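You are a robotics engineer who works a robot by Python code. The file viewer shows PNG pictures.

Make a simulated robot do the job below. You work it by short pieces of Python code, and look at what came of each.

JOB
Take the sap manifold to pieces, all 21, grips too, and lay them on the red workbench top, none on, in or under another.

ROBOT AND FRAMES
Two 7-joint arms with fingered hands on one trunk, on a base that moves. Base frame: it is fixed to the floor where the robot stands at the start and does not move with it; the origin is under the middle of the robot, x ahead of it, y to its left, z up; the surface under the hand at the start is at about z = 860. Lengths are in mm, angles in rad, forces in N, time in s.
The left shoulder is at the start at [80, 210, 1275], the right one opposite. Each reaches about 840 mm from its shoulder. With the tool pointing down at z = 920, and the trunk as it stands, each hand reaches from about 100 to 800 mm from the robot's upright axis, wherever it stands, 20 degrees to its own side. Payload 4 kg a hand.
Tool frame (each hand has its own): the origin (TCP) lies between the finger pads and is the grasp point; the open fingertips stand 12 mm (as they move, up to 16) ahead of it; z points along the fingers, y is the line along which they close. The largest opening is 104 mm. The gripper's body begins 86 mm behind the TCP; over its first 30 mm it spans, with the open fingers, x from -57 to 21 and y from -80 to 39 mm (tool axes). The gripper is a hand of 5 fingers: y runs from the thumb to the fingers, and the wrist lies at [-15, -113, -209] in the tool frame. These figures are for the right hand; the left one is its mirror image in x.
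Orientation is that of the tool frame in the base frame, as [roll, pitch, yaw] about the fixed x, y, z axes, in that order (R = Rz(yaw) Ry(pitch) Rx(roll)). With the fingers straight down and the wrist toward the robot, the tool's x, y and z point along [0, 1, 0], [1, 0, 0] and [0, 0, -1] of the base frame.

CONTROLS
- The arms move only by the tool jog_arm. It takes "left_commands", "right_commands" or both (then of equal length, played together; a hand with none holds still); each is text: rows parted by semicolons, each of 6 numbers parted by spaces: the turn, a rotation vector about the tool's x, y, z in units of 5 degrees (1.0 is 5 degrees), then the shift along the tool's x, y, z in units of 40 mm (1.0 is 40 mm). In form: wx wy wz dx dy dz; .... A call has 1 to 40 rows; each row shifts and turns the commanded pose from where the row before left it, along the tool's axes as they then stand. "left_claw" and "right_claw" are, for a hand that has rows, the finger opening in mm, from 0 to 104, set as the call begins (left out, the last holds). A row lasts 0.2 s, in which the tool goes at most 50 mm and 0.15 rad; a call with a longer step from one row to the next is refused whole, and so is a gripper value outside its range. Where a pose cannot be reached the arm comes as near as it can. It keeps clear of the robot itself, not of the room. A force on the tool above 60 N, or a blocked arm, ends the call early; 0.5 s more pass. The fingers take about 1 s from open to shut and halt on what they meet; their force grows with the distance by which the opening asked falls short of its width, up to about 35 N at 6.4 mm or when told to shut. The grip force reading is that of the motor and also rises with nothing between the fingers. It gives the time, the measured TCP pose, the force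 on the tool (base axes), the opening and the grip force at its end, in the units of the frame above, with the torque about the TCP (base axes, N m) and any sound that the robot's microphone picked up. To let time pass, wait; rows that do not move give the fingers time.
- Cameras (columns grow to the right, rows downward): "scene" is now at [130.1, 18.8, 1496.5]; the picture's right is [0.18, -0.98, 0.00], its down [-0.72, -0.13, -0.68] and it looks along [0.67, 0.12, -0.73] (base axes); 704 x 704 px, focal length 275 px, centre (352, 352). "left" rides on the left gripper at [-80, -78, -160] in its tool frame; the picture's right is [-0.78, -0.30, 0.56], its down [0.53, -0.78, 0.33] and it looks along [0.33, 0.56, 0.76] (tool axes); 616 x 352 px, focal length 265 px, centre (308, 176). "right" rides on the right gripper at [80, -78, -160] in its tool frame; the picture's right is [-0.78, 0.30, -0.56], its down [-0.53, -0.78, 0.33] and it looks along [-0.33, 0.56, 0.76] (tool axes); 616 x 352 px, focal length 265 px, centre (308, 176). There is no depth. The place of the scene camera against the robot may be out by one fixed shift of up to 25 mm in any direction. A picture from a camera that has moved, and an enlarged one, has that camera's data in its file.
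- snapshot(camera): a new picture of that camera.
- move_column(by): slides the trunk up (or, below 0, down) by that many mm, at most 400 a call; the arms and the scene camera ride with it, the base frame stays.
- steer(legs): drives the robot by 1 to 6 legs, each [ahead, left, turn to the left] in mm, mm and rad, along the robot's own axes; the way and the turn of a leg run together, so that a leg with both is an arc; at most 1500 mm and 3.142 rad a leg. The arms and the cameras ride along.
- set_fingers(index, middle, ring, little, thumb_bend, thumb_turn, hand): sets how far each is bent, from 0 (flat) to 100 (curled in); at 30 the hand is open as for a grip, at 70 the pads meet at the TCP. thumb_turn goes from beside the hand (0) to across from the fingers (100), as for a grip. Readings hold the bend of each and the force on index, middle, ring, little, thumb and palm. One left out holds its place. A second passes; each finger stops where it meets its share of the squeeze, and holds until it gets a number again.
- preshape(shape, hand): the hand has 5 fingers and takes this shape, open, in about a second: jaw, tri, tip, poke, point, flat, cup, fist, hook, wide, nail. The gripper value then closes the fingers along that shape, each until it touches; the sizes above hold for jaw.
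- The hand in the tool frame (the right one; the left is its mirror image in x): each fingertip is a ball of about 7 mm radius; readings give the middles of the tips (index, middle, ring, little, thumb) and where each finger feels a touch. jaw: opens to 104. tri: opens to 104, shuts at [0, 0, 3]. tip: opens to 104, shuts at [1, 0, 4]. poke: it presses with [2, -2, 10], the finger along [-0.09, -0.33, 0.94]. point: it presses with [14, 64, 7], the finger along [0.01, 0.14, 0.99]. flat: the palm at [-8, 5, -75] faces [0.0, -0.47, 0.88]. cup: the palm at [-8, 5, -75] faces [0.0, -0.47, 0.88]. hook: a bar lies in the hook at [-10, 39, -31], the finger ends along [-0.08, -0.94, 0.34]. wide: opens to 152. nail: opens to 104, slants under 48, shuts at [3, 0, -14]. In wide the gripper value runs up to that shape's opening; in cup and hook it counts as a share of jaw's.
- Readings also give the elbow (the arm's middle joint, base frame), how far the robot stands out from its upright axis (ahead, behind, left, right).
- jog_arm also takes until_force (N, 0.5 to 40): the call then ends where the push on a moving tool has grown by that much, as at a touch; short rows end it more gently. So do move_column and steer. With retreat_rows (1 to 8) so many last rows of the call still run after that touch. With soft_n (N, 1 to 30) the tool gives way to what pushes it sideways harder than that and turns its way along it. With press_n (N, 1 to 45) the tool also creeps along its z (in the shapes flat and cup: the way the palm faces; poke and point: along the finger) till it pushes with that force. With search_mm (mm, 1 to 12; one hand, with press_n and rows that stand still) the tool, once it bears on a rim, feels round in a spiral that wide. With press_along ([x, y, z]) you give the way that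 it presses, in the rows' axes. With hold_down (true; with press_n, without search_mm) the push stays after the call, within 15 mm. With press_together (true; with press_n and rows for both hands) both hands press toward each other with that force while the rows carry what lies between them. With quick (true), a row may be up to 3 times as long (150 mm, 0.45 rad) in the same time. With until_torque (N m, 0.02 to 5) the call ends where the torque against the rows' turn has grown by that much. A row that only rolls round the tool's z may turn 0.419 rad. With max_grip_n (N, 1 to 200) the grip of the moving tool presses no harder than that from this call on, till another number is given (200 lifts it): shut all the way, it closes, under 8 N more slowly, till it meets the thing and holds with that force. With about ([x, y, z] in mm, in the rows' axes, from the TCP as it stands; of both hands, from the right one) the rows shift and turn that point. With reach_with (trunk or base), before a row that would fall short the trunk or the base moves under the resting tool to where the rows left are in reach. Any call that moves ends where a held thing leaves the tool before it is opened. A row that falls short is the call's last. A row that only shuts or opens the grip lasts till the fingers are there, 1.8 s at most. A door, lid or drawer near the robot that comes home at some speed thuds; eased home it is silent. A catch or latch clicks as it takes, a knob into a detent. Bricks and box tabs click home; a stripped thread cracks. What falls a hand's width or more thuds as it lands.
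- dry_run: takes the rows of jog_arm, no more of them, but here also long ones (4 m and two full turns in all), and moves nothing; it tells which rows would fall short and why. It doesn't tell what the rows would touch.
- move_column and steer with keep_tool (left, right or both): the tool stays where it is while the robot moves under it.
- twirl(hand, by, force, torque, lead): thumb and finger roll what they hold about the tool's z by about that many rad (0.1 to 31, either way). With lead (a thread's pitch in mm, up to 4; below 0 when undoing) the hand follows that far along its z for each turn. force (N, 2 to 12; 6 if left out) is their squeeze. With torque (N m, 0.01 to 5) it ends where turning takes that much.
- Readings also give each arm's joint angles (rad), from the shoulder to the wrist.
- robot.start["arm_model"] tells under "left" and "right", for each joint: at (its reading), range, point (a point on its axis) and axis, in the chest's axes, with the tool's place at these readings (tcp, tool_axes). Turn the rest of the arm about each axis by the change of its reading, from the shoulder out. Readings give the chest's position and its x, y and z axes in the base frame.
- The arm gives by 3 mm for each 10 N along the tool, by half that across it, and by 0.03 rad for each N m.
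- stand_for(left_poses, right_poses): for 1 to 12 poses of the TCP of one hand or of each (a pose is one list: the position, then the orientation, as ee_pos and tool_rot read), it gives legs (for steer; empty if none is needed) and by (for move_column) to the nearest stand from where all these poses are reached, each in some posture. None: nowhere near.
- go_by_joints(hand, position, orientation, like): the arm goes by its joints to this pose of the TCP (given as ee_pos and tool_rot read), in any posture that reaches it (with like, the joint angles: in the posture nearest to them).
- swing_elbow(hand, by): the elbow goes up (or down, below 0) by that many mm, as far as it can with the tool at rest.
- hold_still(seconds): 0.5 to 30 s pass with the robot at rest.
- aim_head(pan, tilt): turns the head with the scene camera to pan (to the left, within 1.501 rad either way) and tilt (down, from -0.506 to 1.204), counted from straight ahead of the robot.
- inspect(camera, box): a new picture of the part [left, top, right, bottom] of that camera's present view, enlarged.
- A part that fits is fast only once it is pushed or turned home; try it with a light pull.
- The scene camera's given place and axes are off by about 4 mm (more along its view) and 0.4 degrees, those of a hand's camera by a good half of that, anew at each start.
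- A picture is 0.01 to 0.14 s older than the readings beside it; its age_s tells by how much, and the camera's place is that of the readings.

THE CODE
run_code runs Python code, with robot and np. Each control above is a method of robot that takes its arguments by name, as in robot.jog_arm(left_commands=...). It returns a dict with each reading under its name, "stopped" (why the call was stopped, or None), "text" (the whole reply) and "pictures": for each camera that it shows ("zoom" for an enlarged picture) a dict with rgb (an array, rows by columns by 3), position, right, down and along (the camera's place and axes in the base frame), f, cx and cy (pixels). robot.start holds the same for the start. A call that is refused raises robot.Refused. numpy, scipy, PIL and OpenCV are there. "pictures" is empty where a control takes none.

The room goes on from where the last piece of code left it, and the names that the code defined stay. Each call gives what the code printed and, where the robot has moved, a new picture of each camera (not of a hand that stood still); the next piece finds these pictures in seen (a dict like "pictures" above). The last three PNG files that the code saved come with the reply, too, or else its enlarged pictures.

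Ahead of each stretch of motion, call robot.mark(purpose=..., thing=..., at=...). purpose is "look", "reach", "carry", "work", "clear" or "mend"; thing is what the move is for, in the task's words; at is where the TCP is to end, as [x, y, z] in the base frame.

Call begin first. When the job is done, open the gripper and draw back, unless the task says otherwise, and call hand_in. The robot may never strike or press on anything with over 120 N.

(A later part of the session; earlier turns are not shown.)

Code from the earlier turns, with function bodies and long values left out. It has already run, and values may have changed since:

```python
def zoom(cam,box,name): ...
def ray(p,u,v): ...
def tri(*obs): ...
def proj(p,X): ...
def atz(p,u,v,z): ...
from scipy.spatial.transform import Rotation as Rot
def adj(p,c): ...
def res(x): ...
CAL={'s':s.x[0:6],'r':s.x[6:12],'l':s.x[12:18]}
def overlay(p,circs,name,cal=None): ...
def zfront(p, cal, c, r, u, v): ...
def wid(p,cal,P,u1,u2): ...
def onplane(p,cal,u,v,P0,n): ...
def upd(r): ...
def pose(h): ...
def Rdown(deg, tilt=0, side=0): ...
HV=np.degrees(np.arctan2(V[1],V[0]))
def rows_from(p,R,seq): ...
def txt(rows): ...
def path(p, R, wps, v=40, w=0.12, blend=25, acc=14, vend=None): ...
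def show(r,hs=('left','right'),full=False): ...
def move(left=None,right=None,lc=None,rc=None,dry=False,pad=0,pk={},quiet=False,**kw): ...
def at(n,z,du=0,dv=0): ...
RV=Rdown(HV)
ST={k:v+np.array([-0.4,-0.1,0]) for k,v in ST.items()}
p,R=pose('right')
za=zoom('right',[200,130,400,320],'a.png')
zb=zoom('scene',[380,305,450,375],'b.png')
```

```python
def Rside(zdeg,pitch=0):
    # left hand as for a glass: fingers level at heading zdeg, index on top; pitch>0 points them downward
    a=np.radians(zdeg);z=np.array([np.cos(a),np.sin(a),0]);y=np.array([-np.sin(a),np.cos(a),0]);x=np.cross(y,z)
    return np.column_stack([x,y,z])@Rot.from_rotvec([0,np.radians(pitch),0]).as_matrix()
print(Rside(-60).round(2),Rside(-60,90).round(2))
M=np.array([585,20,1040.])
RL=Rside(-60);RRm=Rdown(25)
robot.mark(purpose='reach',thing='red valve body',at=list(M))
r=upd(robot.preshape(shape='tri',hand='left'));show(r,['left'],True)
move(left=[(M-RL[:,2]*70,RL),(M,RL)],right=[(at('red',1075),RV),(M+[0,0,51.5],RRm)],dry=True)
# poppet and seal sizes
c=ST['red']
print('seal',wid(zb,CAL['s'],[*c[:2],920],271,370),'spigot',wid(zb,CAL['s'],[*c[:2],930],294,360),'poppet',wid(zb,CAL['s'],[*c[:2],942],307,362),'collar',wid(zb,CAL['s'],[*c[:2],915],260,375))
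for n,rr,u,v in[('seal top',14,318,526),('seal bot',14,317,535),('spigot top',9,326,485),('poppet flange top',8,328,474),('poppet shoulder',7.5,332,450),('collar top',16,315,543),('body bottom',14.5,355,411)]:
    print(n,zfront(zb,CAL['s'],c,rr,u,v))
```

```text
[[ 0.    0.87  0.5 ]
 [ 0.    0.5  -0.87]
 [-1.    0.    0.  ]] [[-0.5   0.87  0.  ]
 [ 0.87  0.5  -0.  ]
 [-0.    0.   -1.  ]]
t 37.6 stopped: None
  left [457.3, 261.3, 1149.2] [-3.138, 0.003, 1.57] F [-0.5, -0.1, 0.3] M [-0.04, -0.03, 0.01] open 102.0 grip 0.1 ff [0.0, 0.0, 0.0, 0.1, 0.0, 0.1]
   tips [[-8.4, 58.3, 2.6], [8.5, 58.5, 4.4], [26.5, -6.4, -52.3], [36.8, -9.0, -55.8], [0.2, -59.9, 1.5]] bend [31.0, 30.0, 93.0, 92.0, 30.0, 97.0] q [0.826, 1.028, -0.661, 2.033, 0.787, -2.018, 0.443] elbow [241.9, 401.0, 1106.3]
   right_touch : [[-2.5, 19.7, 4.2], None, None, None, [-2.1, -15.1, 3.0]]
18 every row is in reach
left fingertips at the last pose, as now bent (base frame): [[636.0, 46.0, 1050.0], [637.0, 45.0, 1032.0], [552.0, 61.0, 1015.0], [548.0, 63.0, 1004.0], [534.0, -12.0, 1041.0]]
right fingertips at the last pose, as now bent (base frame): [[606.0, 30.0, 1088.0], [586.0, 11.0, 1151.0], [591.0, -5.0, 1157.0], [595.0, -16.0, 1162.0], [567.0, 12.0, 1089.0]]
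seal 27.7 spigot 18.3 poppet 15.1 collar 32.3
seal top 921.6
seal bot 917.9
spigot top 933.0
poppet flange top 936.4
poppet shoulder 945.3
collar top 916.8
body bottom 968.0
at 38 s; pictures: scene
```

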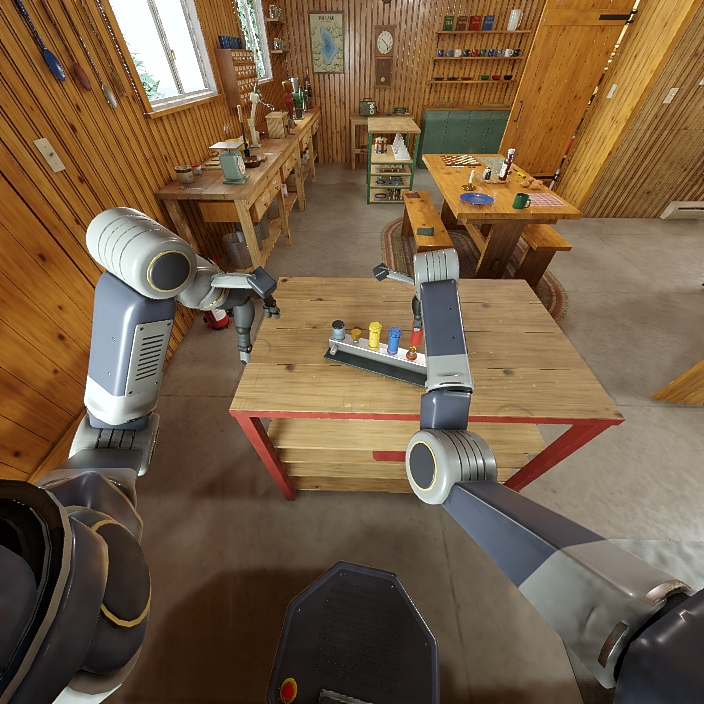

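```python
pl,Rl=pose('left')
r=move(left=[(M-RL[:,2]*110+[0,0,25],RL),(M-RL[:,2]*40,RL)],right=[(at('red',1072),RV),(M+[0,0,52],RRm)],lc=60)
show(r,['left','right'],True)
za=zoom('left',[220,130,420,320],'a.png')
zb=zoom('scene',[330,290,450,410],'b.png')
```

```text
t 42.1 stopped: None
  left [566.2, 54.1, 1040.6] [2.356, 1.568, 1.308] F [0.9, -0.2, 0.0] M [0.0, 0.03, 0.01] open 59.6 grip 0.0 ff [0.0, 0.0, 0.0, 0.1, 0.1, 0.0]
  right [582.3, 19.2, 1092.9] [3.14, 0.005, 2.008] F [1.2, -1.1, -0.4] M [0.01, 0.01, 0.0] open 28.3 grip 11.1 ff [9.5, 0.0, 0.0, 0.0, 9.5, 0.0]
   right_touch : [[-1.9, 19.3, 4.2], None, None, None, [-1.9, -14.1, 2.6]]
   left joints allow a turn about the tool's z of : [0.0, 0.0]
   right joints allow a turn about the tool's z of : [1.92, -1.745]
t 42.1 stopped: None
  left [566.2, 54.1, 1040.6] [2.356, 1.568, 1.308] F [0.9, -0.2, 0.0] M [0.0, 0.03, 0.01] open 59.6 grip 0.0 ff [0.0, 0.0, 0.0, 0.1, 0.1, 0.0]
   tips [[-9.1, 37.2, 3.4], [7.5, 37.4, 4.2], [25.2, -6.8, -54.9], [37.4, -8.1, -60.9], [-0.2, -38.1, 2.8]] bend [47.0, 47.0, 95.0, 96.0, 47.0, 100.0] q [0.674, 0.023, -0.803, 1.663, 1.213, -0.291, 0.384] elbow [66.2, 216.7, 973.5]
  right [582.3, 19.2, 1092.9] [3.14, 0.005, 2.008] F [1.2, -1.1, -0.4] M [0.01, 0.01, 0.0] open 28.3 grip 11.1 ff [9.5, 0.0, 0.0, 0.0, 9.5, 0.0]
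   tips [[-0.3, 22.7, 3.7], [-9.5, -2.6, -58.9], [-25.4, -4.5, -65.2], [-36.5, -6.1, -70.1], [-0.2, -19.0, 3.0]] bend [57.0, 100.0, 100.0, 100.0, 61.0, 100.0] q [-0.641, 0.984, 0.393, 1.377, -0.248, -1.649, -0.239] elbow [266.5, -62.4, 1092.6]
   right_touch : [[-1.9, 19.3, 4.2], None, None, None, [-1.9, -14.1, 2.6]]
   left joints allow a turn about the tool's z of : [0.0, 0.0]
   right joints allow a turn about the tool's z of : [1.92, -1.745]
at 42 s; pictures: scene, right, left, a.png, b.png
```

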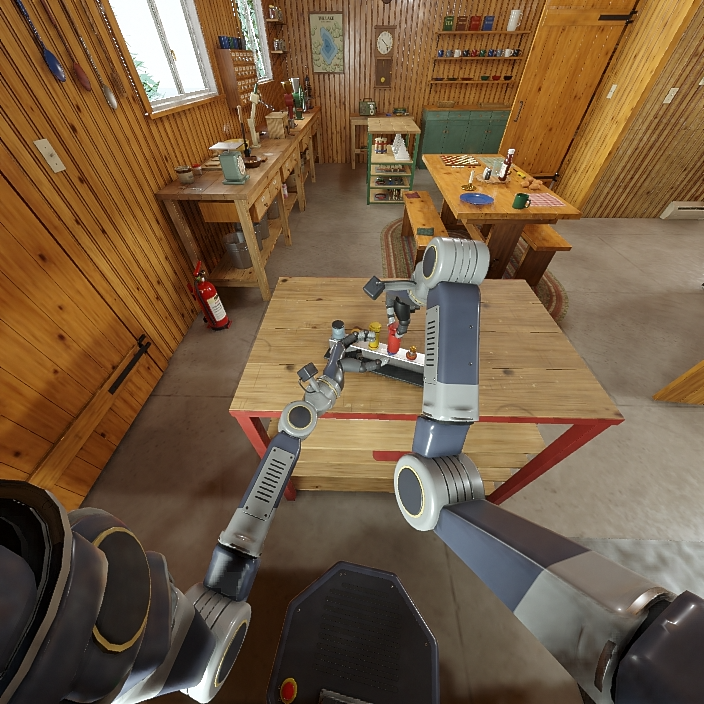

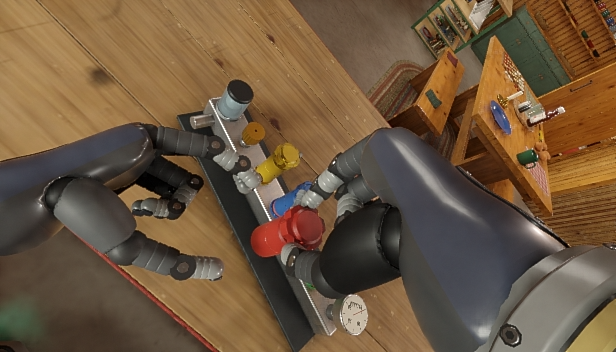

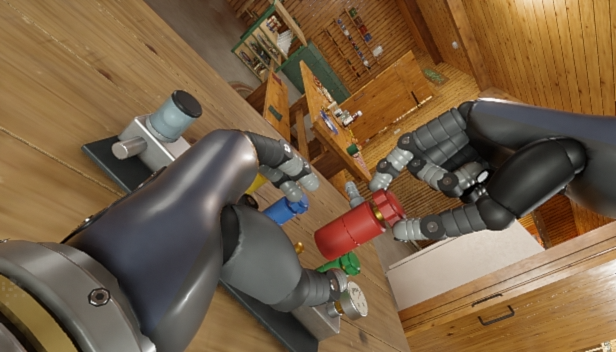

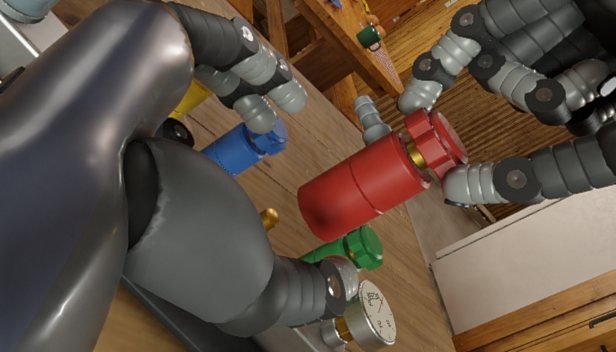

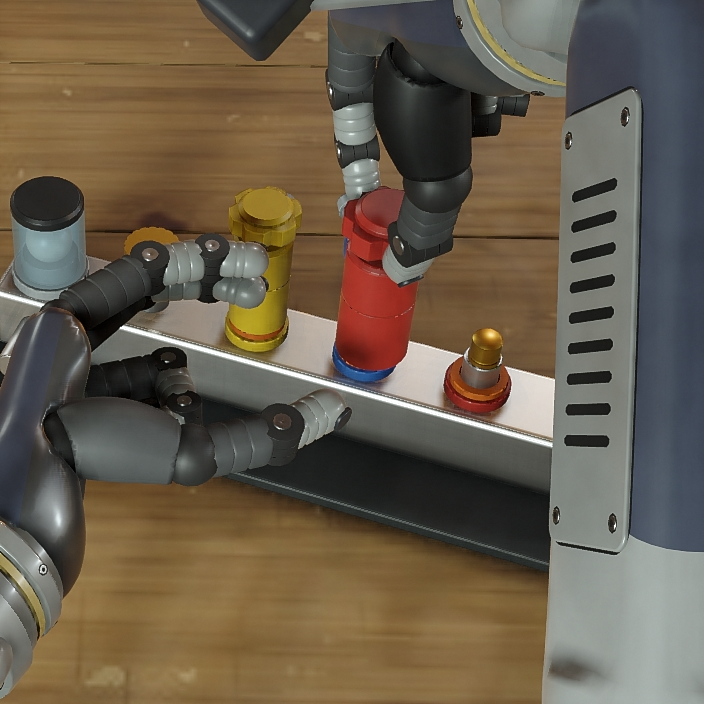

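```python
za=zoom('left',[305,170,415,270],'a.png')
pr,Rr=pose('right')
ax=pr+Rr@np.array([-1,1,0])
overlay(za,[(ax,pr[2]-68,14.5),(ax,pr[2]-37.5,14.5),(ax,pr[2]-15,14.5),(ax,pr[2]+5,11)],'a.png')
zb=zoom('left',[360,185,410,225],'b.png')
zc=zoom('scene',[375,315,415,365],'c.png')
overlay(zc,[(ax,pr[2]-68,14.5),(ax,pr[2]-37.5,14.5),(ax,pr[2]+5,11)],'c.png',CAL['s'])
print(ax)
```

```text
[ 583.6293372    18.71748663 1092.90659261]
at 42 s; pictures: a.png, b.png, c.png
```

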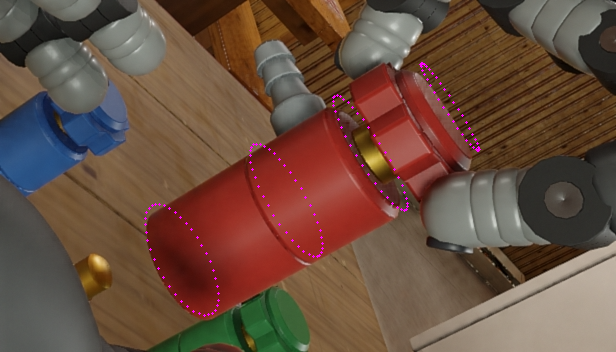

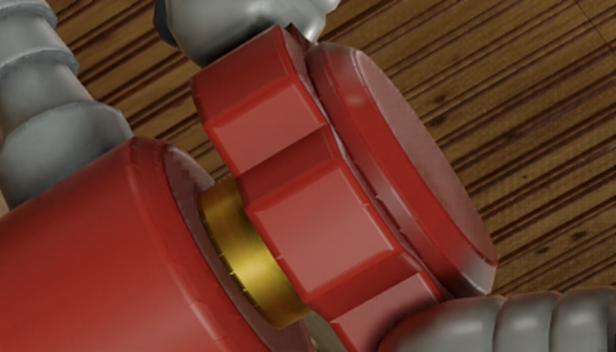

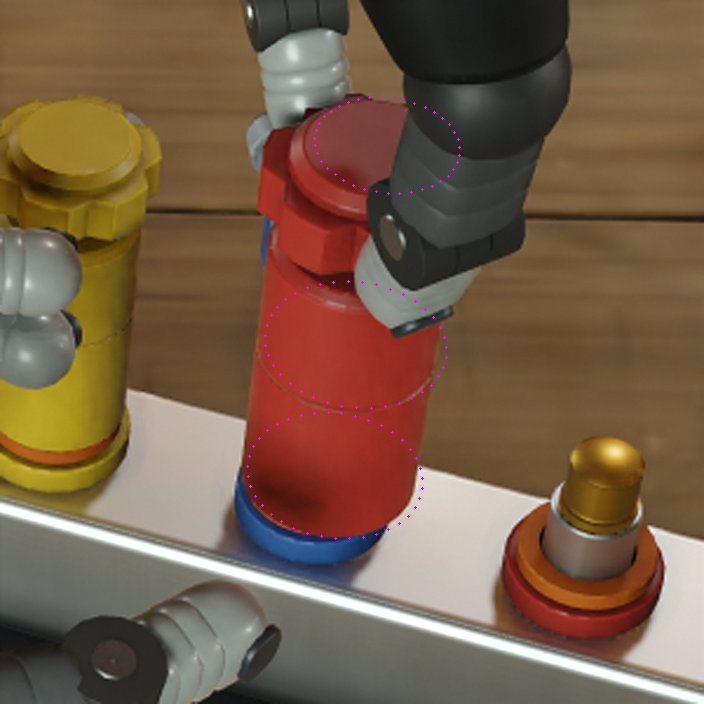

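```python
r=move(left=[(np.array([583.3,20,1041.]),RL)],pk=dict(v=22,acc=10),quiet=True)
r=move(left=[],lc=0,max_grip_n=30);show(r,['left','right'],True)
robot.mark(purpose='work',thing='red grip',at=list(pose('right')[0]+[0,0,14]))
p,R=pose('right')
r=move(right=[(p+[0,0,14],R)],pk=dict(v=1.5,acc=2),until_force=17);show(r,['left'])
za=zoom('left',[270,150,400,280],'a.png')
zb=zoom('scene',[360,300,430,370],'b.png')
```

```text
t 45.9 stopped: None
  left [581.3, 20.3, 1041.4] [-1.711, 1.569, -2.756] F [0.9, 0.8, -1.1] M [0.0, 0.02, -0.02] open 20.5 grip 30.0 ff [14.5, 12.6, 0.0, 0.0, 25.8, 0.0]
   left_mean force : [0.12, 0.42, -0.04]
   left_touch : [[-10.1, 17.6, 5.5], [8.9, 17.1, 5.1], None, None, [-0.1, -11.2, 5.0]]
   right_mean force : [-0.13, -0.29, -0.51]
   right_touch : [[-1.9, 19.5, 3.8], None, None, None, [-1.5, -14.9, 2.0]]
   left joints allow a turn about the tool's z of : [0.0, 0.0]
t 45.9 stopped: None
  left [581.3, 20.3, 1041.4] [-1.711, 1.569, -2.756] F [0.9, 0.8, -1.1] M [0.0, 0.02, -0.02] open 20.5 grip 30.0 ff [14.5, 12.6, 0.0, 0.0, 25.8, 0.0]
   tips [[-9.5, 21.2, 4.0], [9.2, 21.1, 4.1], [25.4, -7.1, -59.9], [36.0, -9.0, -65.4], [-0.8, -14.4, 2.4]] bend [59.0, 60.0, 98.0, 99.0, 64.0, 100.0] q [0.466, 0.122, -0.759, 1.59, 0.85, -0.145, 0.812] elbow [92.4, 230.9, 978.2]
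  right [582.3, 19.1, 1093.1] [3.14, 0.005, 2.008] F [-0.4, -0.3, -0.3] M [-0.03, -0.01, 0.03] open 28.4 grip 10.8 ff [9.5, 0.1, 0.0, 0.0, 9.4, 0.0]
   tips [[-0.3, 22.7, 3.7], [-9.5, -2.6, -58.9], [-25.4, -4.5, -65.2], [-36.5, -6.1, -70.1], [-0.2, -20.4, 3.6]] bend [57.0, 100.0, 100.0, 100.0, 61.0, 100.0] q [-0.641, 0.984, 0.393, 1.379, -0.248, -1.649, -0.239] elbow [266.5, -62.4, 1092.6]
   left_mean force : [0.12, 0.42, -0.04]
   left_touch : [[-10.1, 17.6, 5.5], [8.9, 17.1, 5.1], None, None, [-0.1, -11.2, 5.0]]
   right_mean force : [-0.13, -0.29, -0.51]
   right_touch : [[-1.9, 19.5, 3.8], None, None, None, [-1.5, -14.9, 2.0]]
   left joints allow a turn about the tool's z of : [0.0, 0.0]
t 48.5 stopped: None
  right [585.0, 20.2, 1106.1] [3.14, 0.005, 2.008] F [0.4, 0.6, -0.3] M [0.02, 0.01, 0.04] open 26.7 grip 11.3 ff [8.7, 0.0, 0.0, 0.0, 7.8, 0.0]
   left_touch : [[-8.8, 16.3, 4.5], [9.8, 15.1, 5.0], None, None, [-0.2, -11.0, 5.5]]
   right_touch : [[-0.6, 15.8, 2.8], None, None, None, [0.3, -13.3, 3.1]]
   right joints allow a turn about the tool's z of : [1.92, -1.745]
   heard : pop
t 48.5 stopped: None
  left [581.3, 20.2, 1041.4] [-1.711, 1.569, -2.756] F [-0.5, 1.0, -1.3] M [0.05, 0.01, -0.03] open 19.4 grip 29.9 ff [14.4, 12.9, 0.0, 0.1, 25.3, 0.0]
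   left_touch : [[-8.8, 16.3, 4.5], [9.8, 15.1, 5.0], None, None, [-0.2, -11.0, 5.5]]
   right_touch : [[-0.6, 15.8, 2.8], None, None, None, [0.3, -13.3, 3.1]]
   right joints allow a turn about the tool's z of : [1.92, -1.745]
   heard : pop
at 49 s; pictures: scene, right, left, a.png, b.png
```

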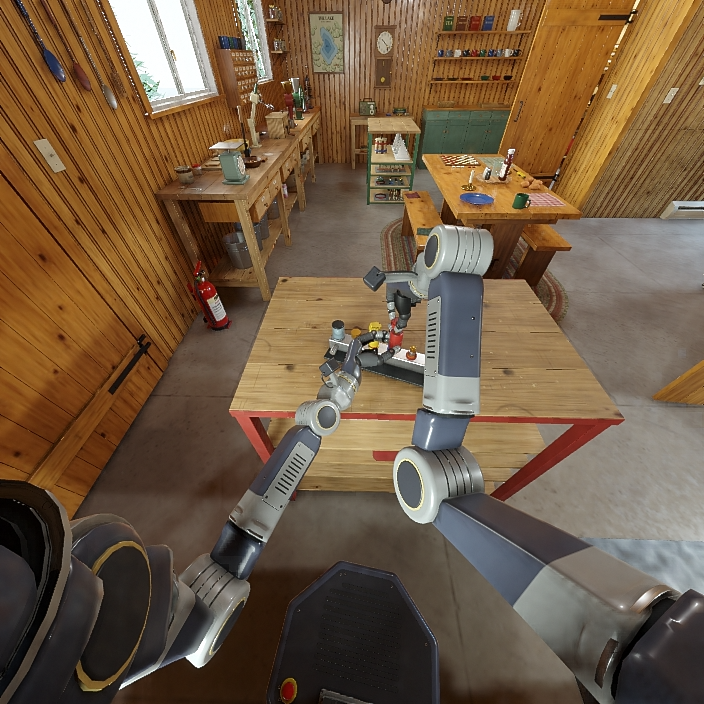

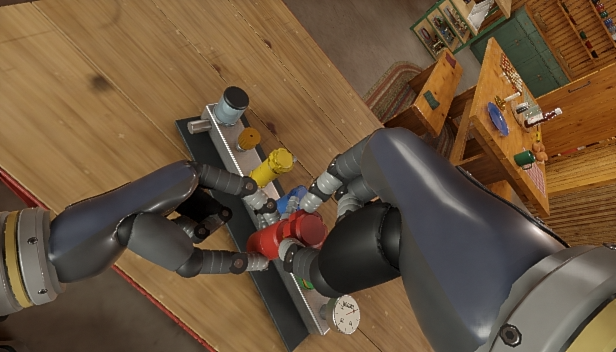

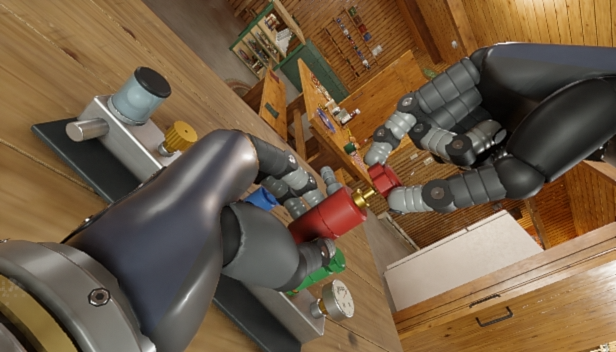

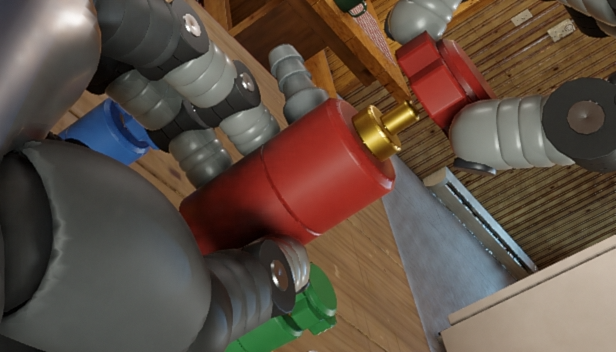

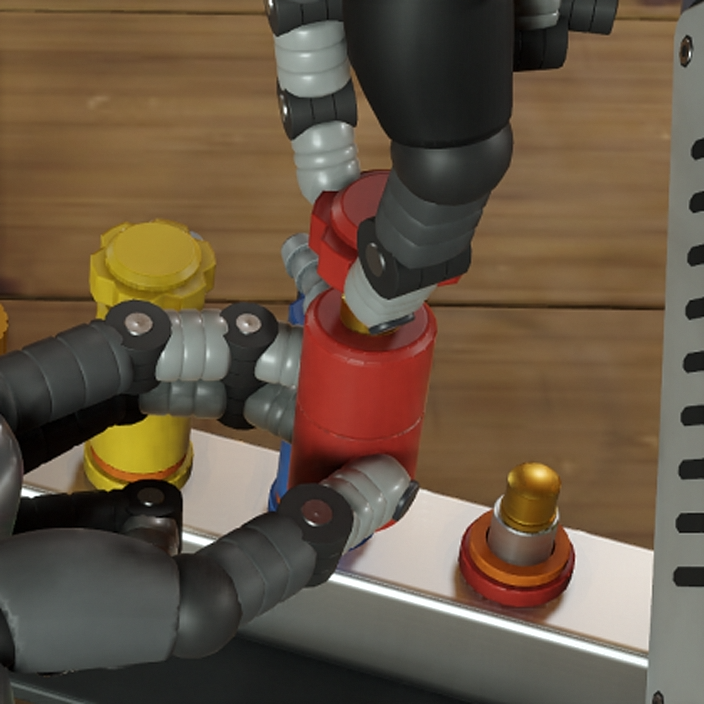

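```python
za=zoom('right',[260,180,350,280],'a.png')
zb=zoom('left',[340,140,430,220],'b.png')
```

```text
at 49 s; pictures: a.png, b.png
```

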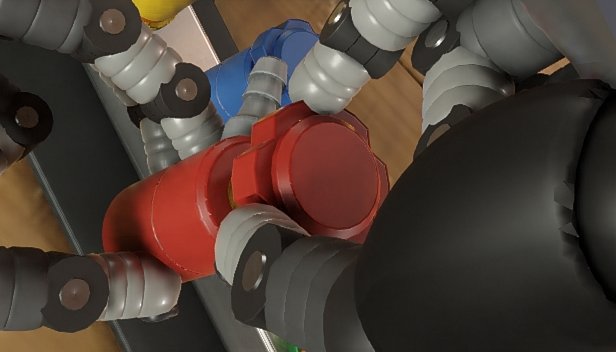

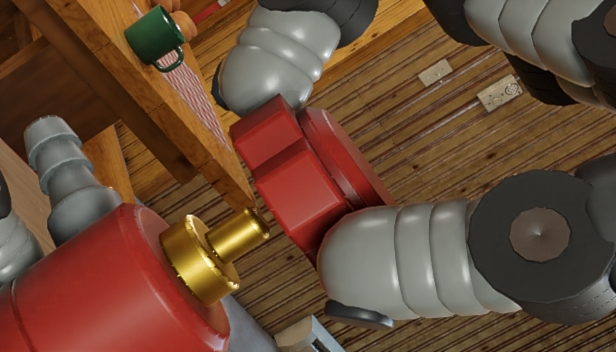

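```python
CMD={h:pose(h) for h in('left','right')}
def slerp(A,B,f):return A@Rot.from_rotvec(f*Rot.from_matrix(A.T@B).as_rotvec()).as_matrix()
def move(left=None,right=None,lc=None,rc=None,dry=False,pad=0,pk={},quiet=False,pkl=None,delay={},**kw):
    rows={};seqs={}
    for h,w in(('left',left),('right',right)):
        if w is not None:
            p,R=CMD[h];seqs[h]=[(p,R)]*delay.get(h,0)+(path(p,R,w,**(pkl if(h=='left' and pkl) else pk)) if len(w) else [(p,R)])
            rows[h]=rows_from(p,R,seqs[h])
    n=max(len(x) for x in rows.values())+pad
    a={h+'_commands':txt(x+[np.zeros(6)]*(n-len(x))) for h,x in rows.items()}
    if dry:
        r=robot.dry_run(**a);print(n,r['text']);return r
    if lc is not None:a['left_claw']=lc
    if rc is not None:a['right_claw']=rc
    r=upd(robot.jog_arm(**a,**kw))
    for h in rows:
        pm,Rm=pose(h);pc,Rc=seqs[h][-1]
        if r['stopped'] or 'press_n' in kw:
            P=[CMD[h][0]]+[s[0] for s in seqs[h]];best=None
            for i in range(len(P)-1):
                d=P[i+1]-P[i];f=np.clip((pm-P[i])@d/max(d@d,1e-9),0,1);q=P[i]+f*d;e=np.linalg.norm(q-pm)
                if best is None or e<best[0]:best=(e,q,seqs[h][i][1])
            CMD[h]=(best[1],slerp(best[2],Rm,0.3)) if best[0]<4 and 'press_n' not in kw else (pm,Rm)
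        elif np.linalg.norm(pc-CMD[h][0])>25:
            k=0.3 if np.linalg.norm(pm-pc)<5 else 1
            CMD[h]=(pc+k*(pm-pc),slerp(Rc,Rm,k))
        else:CMD[h]=(pc,Rc)
    if not quiet or r['stopped'] or 'heard' in r:show(r,list(rows))
    return r
def show(r,hs=('left','right'),full=False):
    print('t',r['time_s'],'stopped:',(r['stopped'] or '')[:75], 'heard:' if 'heard' in r else '',r.get('heard',''))
    for h in hs:
        print(' ',h,r[h+'_ee_pos'],r[h+'_tool_rot'],'F',r[h+'_contact_force'],'M',r[h+'_moment'],'open',r[h+'_opening'],'grip',r[h+'_grip_force'],'touch',[t for t in r.get(h+'_touch',[]) if t])
        if full:print('   tips',r[h+'_fingertips'],'ff',r[h+'_finger forces'],'q',r[h+'_joint angles'],'elbow',r[h+'_elbow'])
    for k in r:
        if k not in robot.start and k not in('pictures','text','heard') and not any(s in k for s in('_touch','mean force','joints allow','stopped in')):print('  ',k,':',r[k])
def rel(h,d):return (CMD[h][0]+np.array(d,float),CMD[h][1])
A=np.array
R0=Rdown(0)
BS=[A([540,335.]),A([545,235.]),A([560,135.]),A([565,35.])]
GS=[A([636,-410.]),A([628,-355.]),A([620,-300.]),A([612,-245.])]
robot.mark(purpose='carry',thing='red grip and red valve body',at=[*GS[0],871])
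pl=CMD['left'][0];pr=CMD['right'][0]
L=[(pl-RL[:,2]*40+[0,0,-4],RL),(A([*BS[0],960]),R0),(A([*BS[0],890]),R0)]
Rr=[(pr+[0,0,18],None),(A([612,-230,1020]),Rdown(0)),(A([*GS[0],930]),Rdown(-8)),(A([*GS[0],882]),Rdown(-8))]
move(left=L,right=Rr,dry=True)
r=move(left=L,right=Rr,delay={'left':1})
```

```text
19 every row is in reach
left fingertips at the last pose, as now bent (base frame): [[560.0, 326.0, 886.0], [559.0, 344.0, 887.0], [536.0, 359.0, 956.0], [535.0, 371.0, 960.0], [525.0, 333.0, 887.0]]
right fingertips at the last pose, as now bent (base frame): [[655.0, -412.0, 876.0], [631.0, -418.0, 939.0], [627.0, -434.0, 946.0], [625.0, -445.0, 951.0], [617.0, -405.0, 878.0]]
t 53.0 stopped:   
  left [539.8, 334.6, 890.0] [-3.141, -0.002, 1.572] F [-0.5, -0.6, -0.4] M [0.0, 0.01, -0.01] open 19.4 grip 29.8 touch [[-8.0, 16.4, 4.8], [9.4, 16.0, 6.1], [1.1, -10.7, 4.2]]
  right [635.3, -410.6, 880.2] [3.138, -0.006, 1.432] F [-0.2, 0.5, -0.3] M [0.0, 0.0, -0.02] open 25.6 grip 10.3 touch [[-1.1, 16.4, 2.7], [-0.7, -11.7, 1.3]]
at 53 s; pictures: scene, right, left
```

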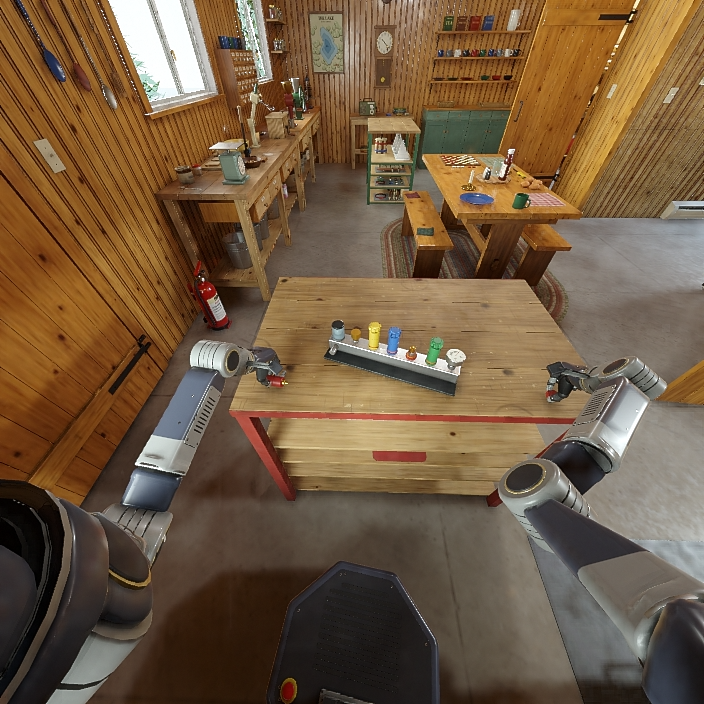

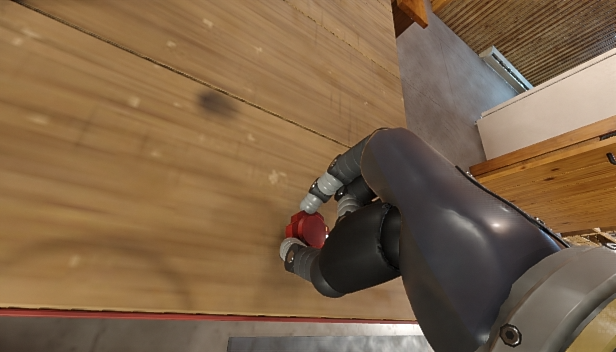

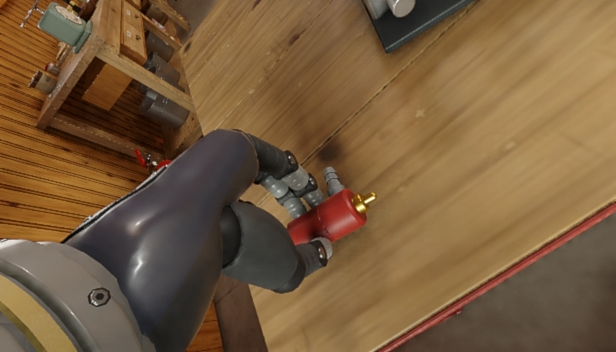

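```python
r=move(right=[rel('right',[0,0,-18])],pk=dict(v=4,acc=4),until_force=2)
r=move(left=[rel('left',[0,0,-18])],pk=dict(v=4,acc=4),until_force=2)
za=zoom('right',[260,180,350,280],'a.png')
zb=zoom('left',[270,150,400,280],'b.png')
```

```text
t 54.3 stopped: stopped in row 4 (right hand): the force on the tool changed by as much as   
  right [634.8, -410.6, 872.5] [3.138, -0.006, 1.432] F [-0.2, -0.5, -0.1] M [0.02, -0.05, 0.02] open 24.7 grip 13.8 touch [[0.3, 14.8, 4.4], [-2.6, -11.8, 3.8]]
t 55.7 stopped: stopped in row 4 (left hand): the force on the tool changed by as much as w  
  left [541.4, 335.0, 882.8] [-3.141, -0.004, 1.572] F [0.8, -0.2, 1.1] M [0.01, 0.01, 0.05] open 19.4 grip 29.9 touch [[-8.9, 15.7, 5.4], [9.8, 16.1, 5.1], [0.1, -10.4, 3.5]]
at 56 s; pictures: scene, right, left, a.png, b.png
```

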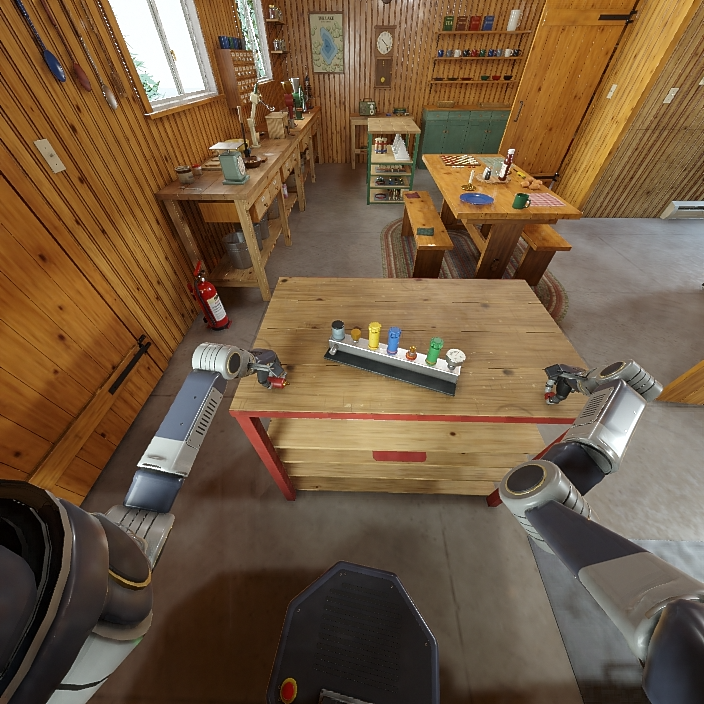

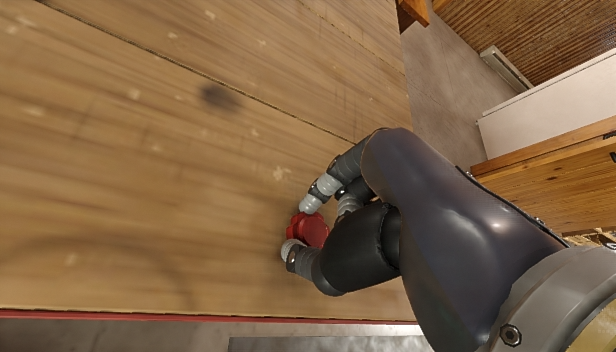

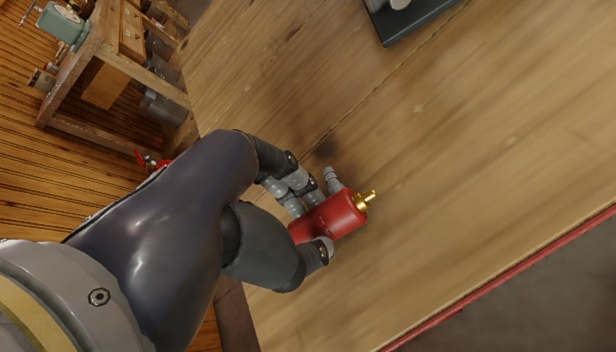

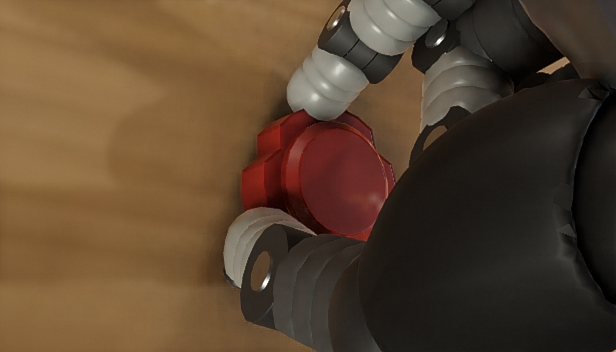

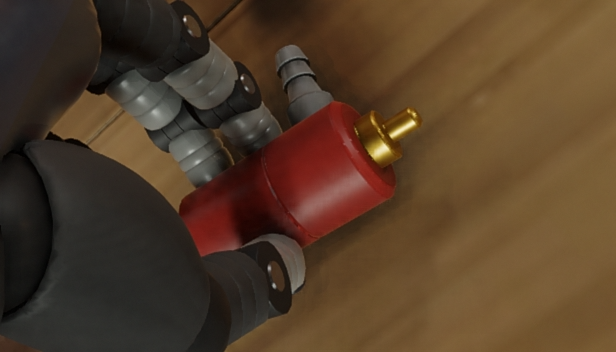

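```python
robot.mark(purpose='clear',thing='red grip and red valve body',at=[*GS[0],930])
r=move(left=[],right=[],lc=56,rc=54,quiet=True)
robot.mark(purpose='reach',thing='green grip',at=list(at('green',987)))
L=[rel('left',[0,0,60]),(A([535,200,1040.]),Rside(-70,45))]
Rr=[rel('right',[0,0,60]),(at('gauge',1035,du=-40),RV),(at('green',1030),RV),(at('green',1003),RV)]
r=move(left=L,right=Rr,pk=dict(blend=18))
za=zoom('right',[240,170,360,290],'a.png');print(proj(za,at('green',993)))
```

```text
t 61.9 stopped:   
  left [534.3, 200.8, 1039.2] [-3.141, 0.787, 1.917] F [0.3, -0.1, 1.0] M [0.02, 0.03, -0.03] open 56.1 grip 0.0 touch []
  right [665.3, -91.7, 1002.2] [3.139, -0.002, 1.389] F [0.0, 0.2, 0.0] M [0.02, -0.03, 0.01] open 53.8 grip 0.1 touch []
[300.39522815 169.64615846]
at 62 s; pictures: scene, right, left, a.png
```

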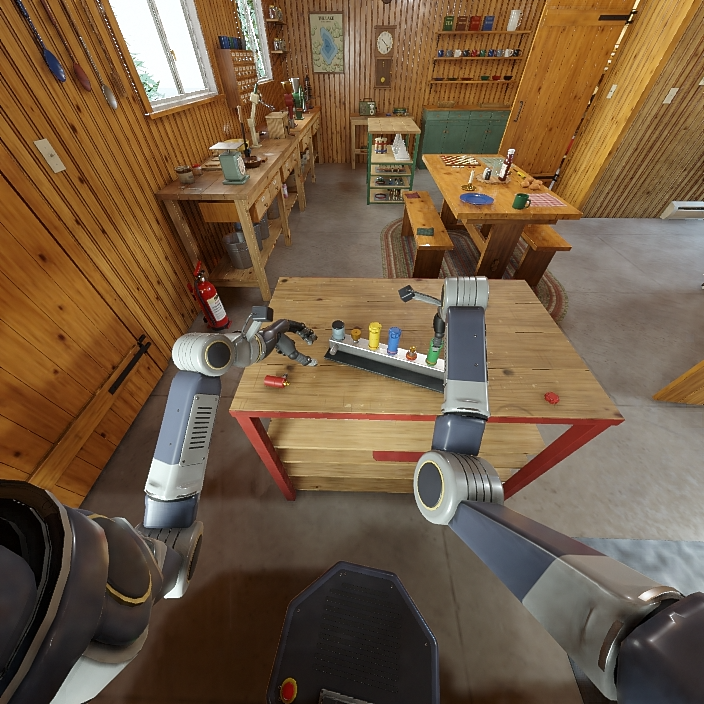

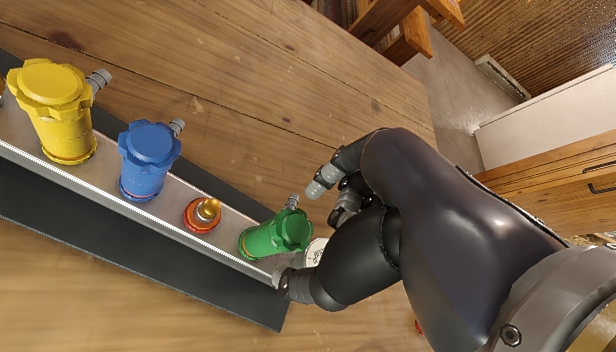

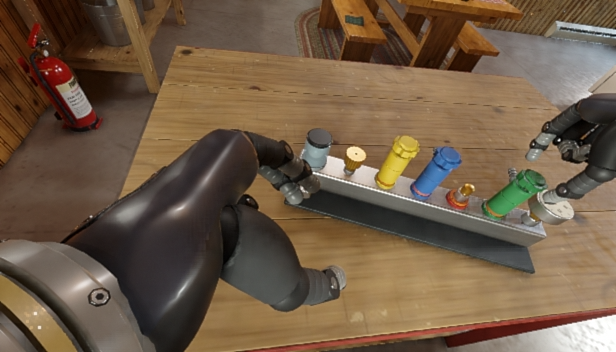

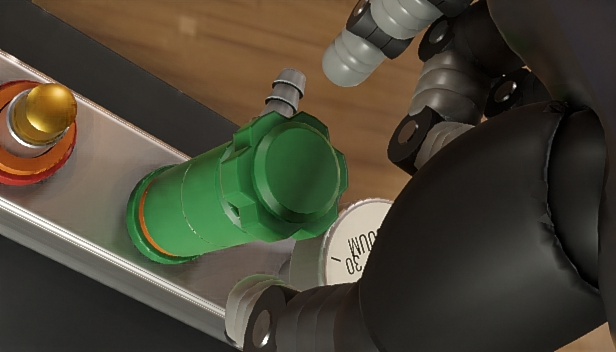

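```python
def take_valve(n):
    r=move(right=[(at(n,987.5),RV)],pk=dict(v=12,acc=8),quiet=True)
    r=move(right=[],rc=0,max_grip_n=25)
    robot.mark(purpose='work',thing=n+' valve',at=list(at(n,1000)))
    r=move(right=[rel('right',[0,0,12])],pk=dict(v=3,acc=3),until_force=17)
    return r
def to_meeting(n):
    robot.mark(purpose='carry',thing=n+' valve',at=list(M+[0,0,51]))
    r=move(left=[(M-RL[:,2]*95,RL),(M-RL[:,2]*40,RL)],right=[(at(n,1045),RV),(at(n,1078,dv=-10),RV),(M+[0,0,51],RRm)],lc=58,pk=dict(blend=12),delay={'left':4})
    za=zoom('left',[305,170,415,270],'a.png')
    pr,Rr=pose('right');ax=pr+Rr@np.array([-0.5,1,0])
    overlay(za,[(ax,pr[2]-67,14.5),(ax,pr[2]-36.5,14.5),(ax,pr[2]-14,14.5)],'a.png')
    zc=zoom('scene',[375,315,415,365],'c.png')
    overlay(zc,[(ax,pr[2]-67,14.5),(ax,pr[2]-36.5,14.5)],'c.png',CAL['s'])
    return r
r=take_valve('green')
if not r['stopped'] and r['right_opening']>22: to_meeting('green')
```

```text
t 64.5 stopped:   
  right [661.7, -91.7, 988.1] [3.139, -0.002, 1.389] F [0.4, 0.3, 0.7] M [0.02, -0.02, 0.01] open 28.9 grip 15.6 touch [[-2.2, 16.1, 3.9], [-2.0, -16.4, 2.6]]
t 66.1 stopped:   
  right [663.4, -90.4, 998.6] [3.139, -0.002, 1.389] F [0.6, 0.0, -1.0] M [-0.04, -0.02, 0.0] open 23.2 grip 23.6 touch [[-1.5, 15.5, 3.7], [-4.0, -16.2, 2.4]]
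t 69.9 stopped:   
  left [566.3, 54.1, 1039.0] [-1.15, 1.568, -2.195] F [0.4, 0.4, 0.5] M [-0.02, -0.02, 0.01] open 57.4 grip 0.1 touch []
  right [584.4, 21.1, 1091.3] [3.141, 0.001, 2.004] F [0.8, 0.8, -0.9] M [-0.03, -0.01, 0.01] open 22.6 grip 24.7 touch [[-0.8, 15.4, 3.9], [-1.2, -15.5, 1.7]]
at 70 s; pictures: scene, right, left, a.png, c.png
```

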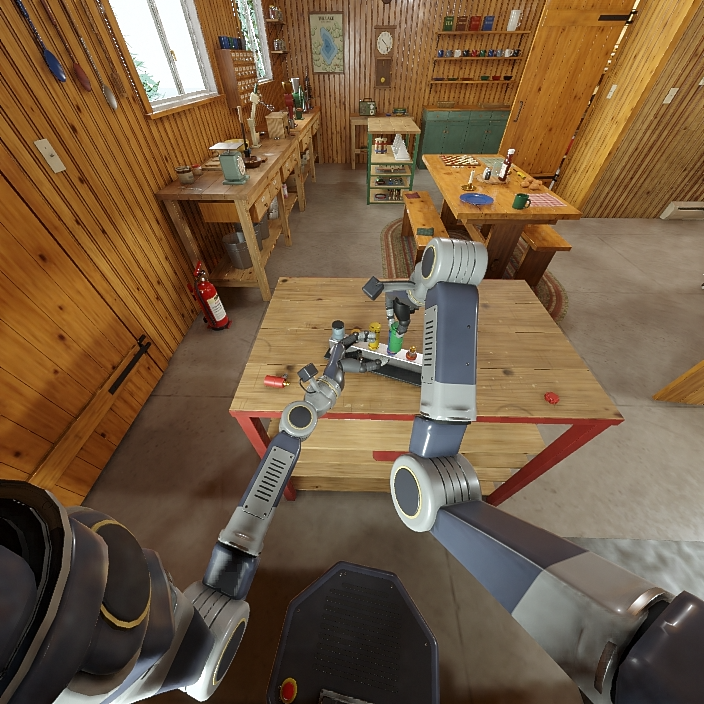

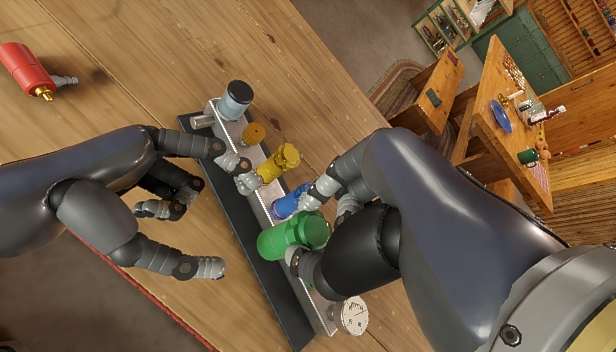

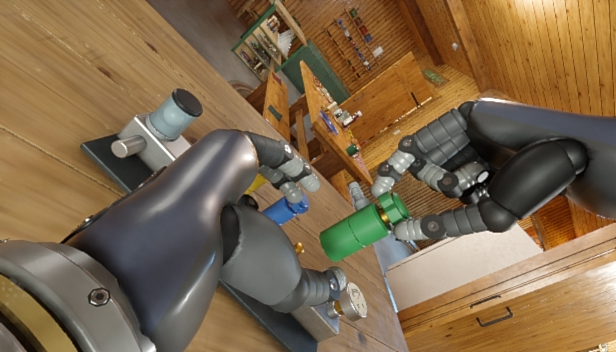

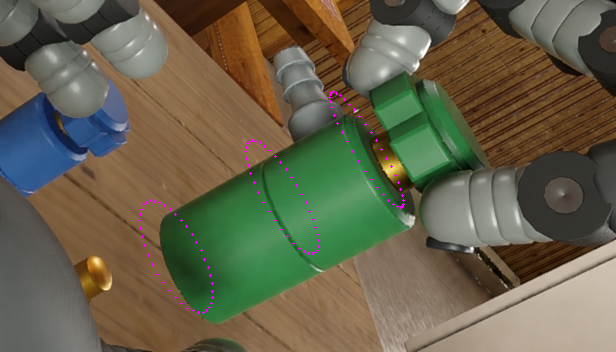

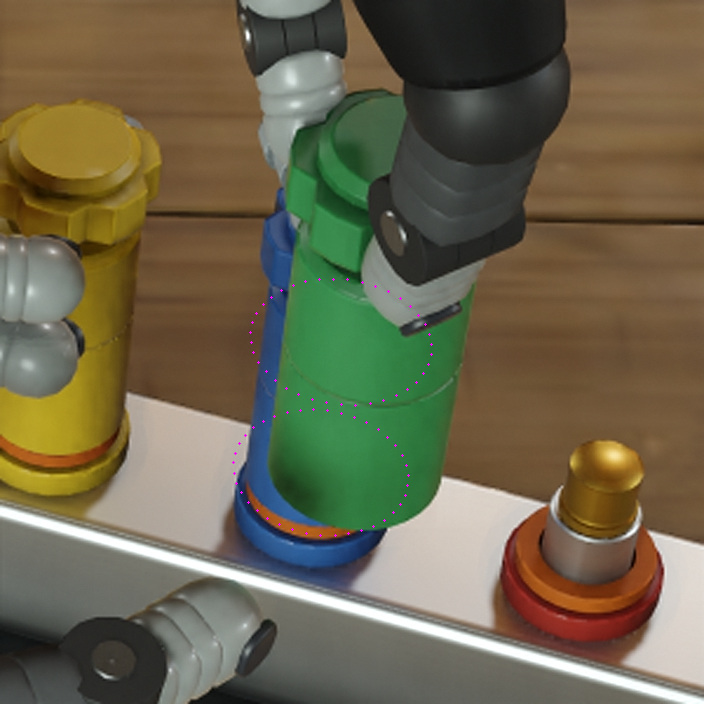

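```python
za=robot.inspect(camera='left',box=[305,170,415,270])['pictures']['zoom']
zc=adj(robot.inspect(camera='scene',box=[375,315,415,365])['pictures']['zoom'],CAL['s'])
s1=tri((za,293,216),(zc,374,343));s2=tri((za,190,268),(zc,355,466));print(s1,s2)
def split(n,c):
    robot.mark(purpose='reach',thing=n+' valve body',at=list(c))
    r=move(left=[(A(c),RL)],pk=dict(v=22,acc=10),quiet=True)
    r=move(left=[],lc=0,max_grip_n=30)
    robot.mark(purpose='work',thing=n+' grip',at=list(CMD['right'][0]+[0,0,16]))
    r=move(right=[rel('right',[0,0,16])],pk=dict(v=3,acc=3),until_force=20);show(r,['left'])
    zoom('left',[300,140,430,270],'a.png')
    return r
c=(s1[0]+s2[0])/2
assert np.linalg.norm(c[:2]-[587,15])<6
r=split('green',[c[0],c[1],s2[0][2]+16])
```

```text
(array([ 585.6,   15.4, 1054. ]), [1.0, 1.0]) (array([ 587.1,   15.3, 1024. ]), [0.8, 0.8])
t 73.8 stopped:   
  left [585.9, 15.4, 1039.9] [1.956, 1.57, 0.908] F [1.6, -1.0, 1.4] M [0.06, -0.05, -0.02] open 16.1 grip 30.0 touch [[-5.9, 11.7, 1.1], [9.4, 10.5, 1.4], [-0.1, -14.2, 1.0]]
t 75.9 stopped:  heard: pop
  right [584.6, 21.1, 1106.6] [3.142, 0.0, 2.002] F [0.5, 0.2, -0.7] M [0.0, -0.02, 0.03] open 22.8 grip 24.9 touch [[0.0, 13.8, 4.3], [-0.2, -15.2, 2.3]]
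t 75.9 stopped:  heard: pop
  left [585.7, 15.7, 1039.4] [-0.736, 1.569, -1.781] F [0.2, -0.5, 0.1] M [0.0, 0.02, -0.01] open 15.9 grip 30.1 touch [[-8.1, 10.9, 1.0], [10.1, 11.0, 1.4], [-0.4, -14.1, 0.8]]
at 76 s; pictures: scene, right, left, a.png
```

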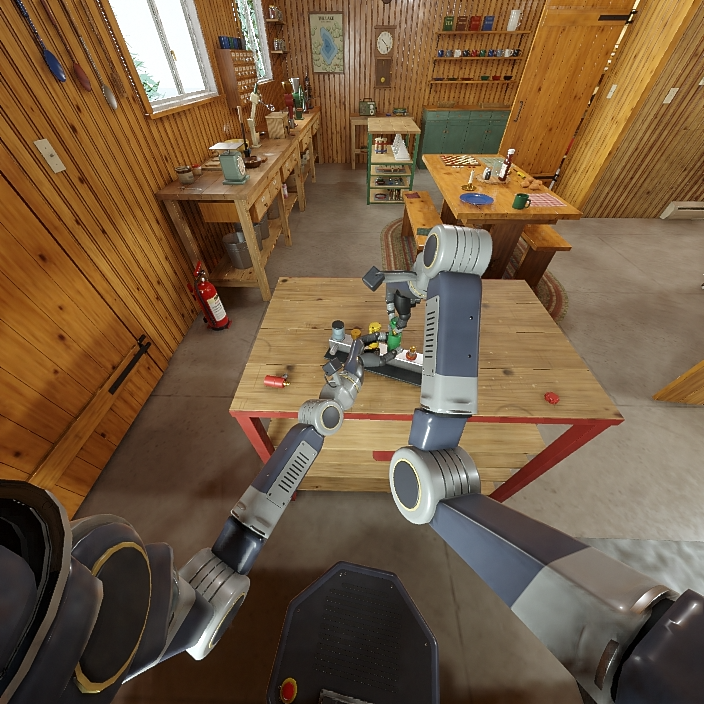

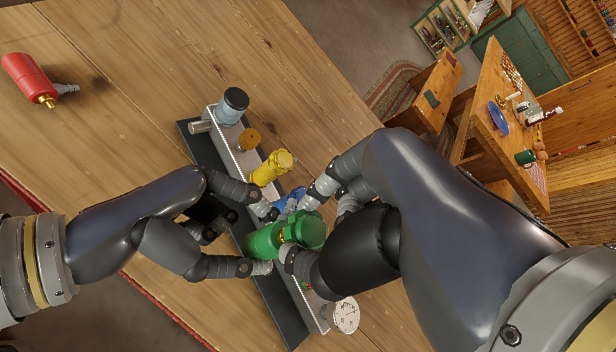

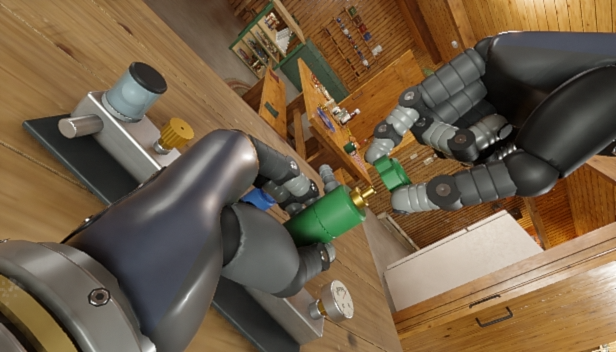

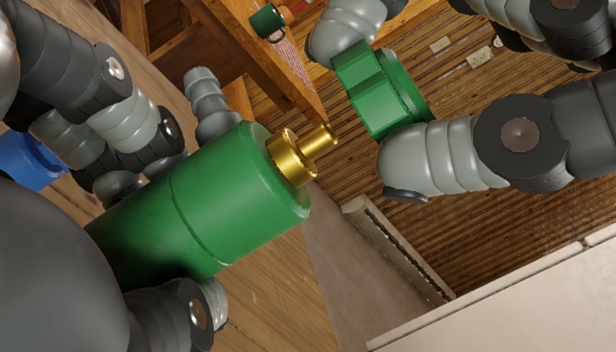

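```python
def lay_both(n,i):
    robot.mark(purpose='carry',thing=n+' grip and '+n+' valve body',at=[*GS[i],872])
    pl=CMD['left'][0];pr=CMD['right'][0]
    L=[(pl-RL[:,2]*40+[0,0,-4],RL),(A([*BS[i],965]),R0),(A([*BS[i],887]),R0)]
    Rr=[(pr+[0,0,16],None),(A([612,-225,1020]),Rdown(0)),(A([*GS[i],935]),Rdown(-8)),(A([*GS[i],878]),Rdown(-8))]
    r=move(left=L,right=Rr,delay={'left':1})
    if r['stopped']:return r
    r=move(right=[rel('right',[0,0,-10])],pk=dict(v=4,acc=4),until_force=2)
    r=move(left=[rel('left',[0,0,-16])],pk=dict(v=4,acc=4),until_force=2)
    robot.mark(purpose='clear',thing=n+' grip and '+n+' valve body',at=[*GS[i],930])
    r=move(left=[],right=[],lc=56,rc=54,quiet=True)
    return r
def to_valve(n):
    robot.mark(purpose='reach',thing=n+' grip',at=list(at(n,987.5)))
    L=[rel('left',[0,0,60]),(A([520,240,1040.]),Rside(-70,45))]
    Rr=[rel('right',[0,0,60]),(at('gauge',1015,du=-40,dv=-10),RV),(at(n,1032),RV),(at(n,1003),RV)]
    r=move(left=L,right=Rr,pk=dict(blend=18))
    za=zoom('right',[240,170,360,290],'a.png');print(proj(za,at(n,993)))
r=lay_both('green',1)
if not r['stopped']:to_valve('blue')
```

```text
t 81.1 stopped:   
  left [544.2, 236.0, 887.2] [-3.141, -0.001, 1.572] F [0.5, 0.2, -0.4] M [0.01, 0.01, 0.0] open 15.0 grip 30.5 touch [[-10.1, 11.4, 0.7], [7.8, 11.7, 1.9], [-0.9, -14.0, 0.1]]
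  right [627.5, -354.5, 877.7] [3.141, 0.003, 1.434] F [-1.0, -0.2, 0.4] M [0.0, 0.03, -0.01] open 22.2 grip 24.8 touch [[-1.2, 13.8, 3.1], [0.0, -15.0, 2.1]]
t 82.3 stopped: stopped in row 3 (right hand): the force on the tool changed by as much as   
  right [628.0, -354.7, 871.6] [3.139, 0.005, 1.432] F [-0.1, -0.7, -0.3] M [-0.03, -0.01, -0.02] open 22.3 grip 24.6 touch [[-0.9, 13.9, 3.1], [-0.7, -16.0, 1.9]]
t 83.8 stopped:   
  left [545.5, 235.4, 872.1] [3.141, -0.002, 1.57] F [0.7, -0.5, 1.0] M [0.0, -0.03, -0.03] open 15.4 grip 30.2 touch [[-10.4, 10.6, 2.0], [10.0, 9.4, 1.1], [-1.7, -14.7, -0.1]]
t 89.6 stopped:   
  left [519.9, 239.9, 1040.3] [3.141, 0.782, 1.921] F [0.0, 0.8, 0.6] M [0.01, 0.02, 0.02] open 56.0 grip 0.1 touch []
  right [684.4, 19.4, 1003.8] [-3.14, -0.001, 1.385] F [0.5, -0.5, -0.3] M [0.01, 0.0, 0.01] open 54.7 grip 0.1 touch []
[297.57724174 167.16921975]
at 90 s; pictures: scene, right, left, a.png
```

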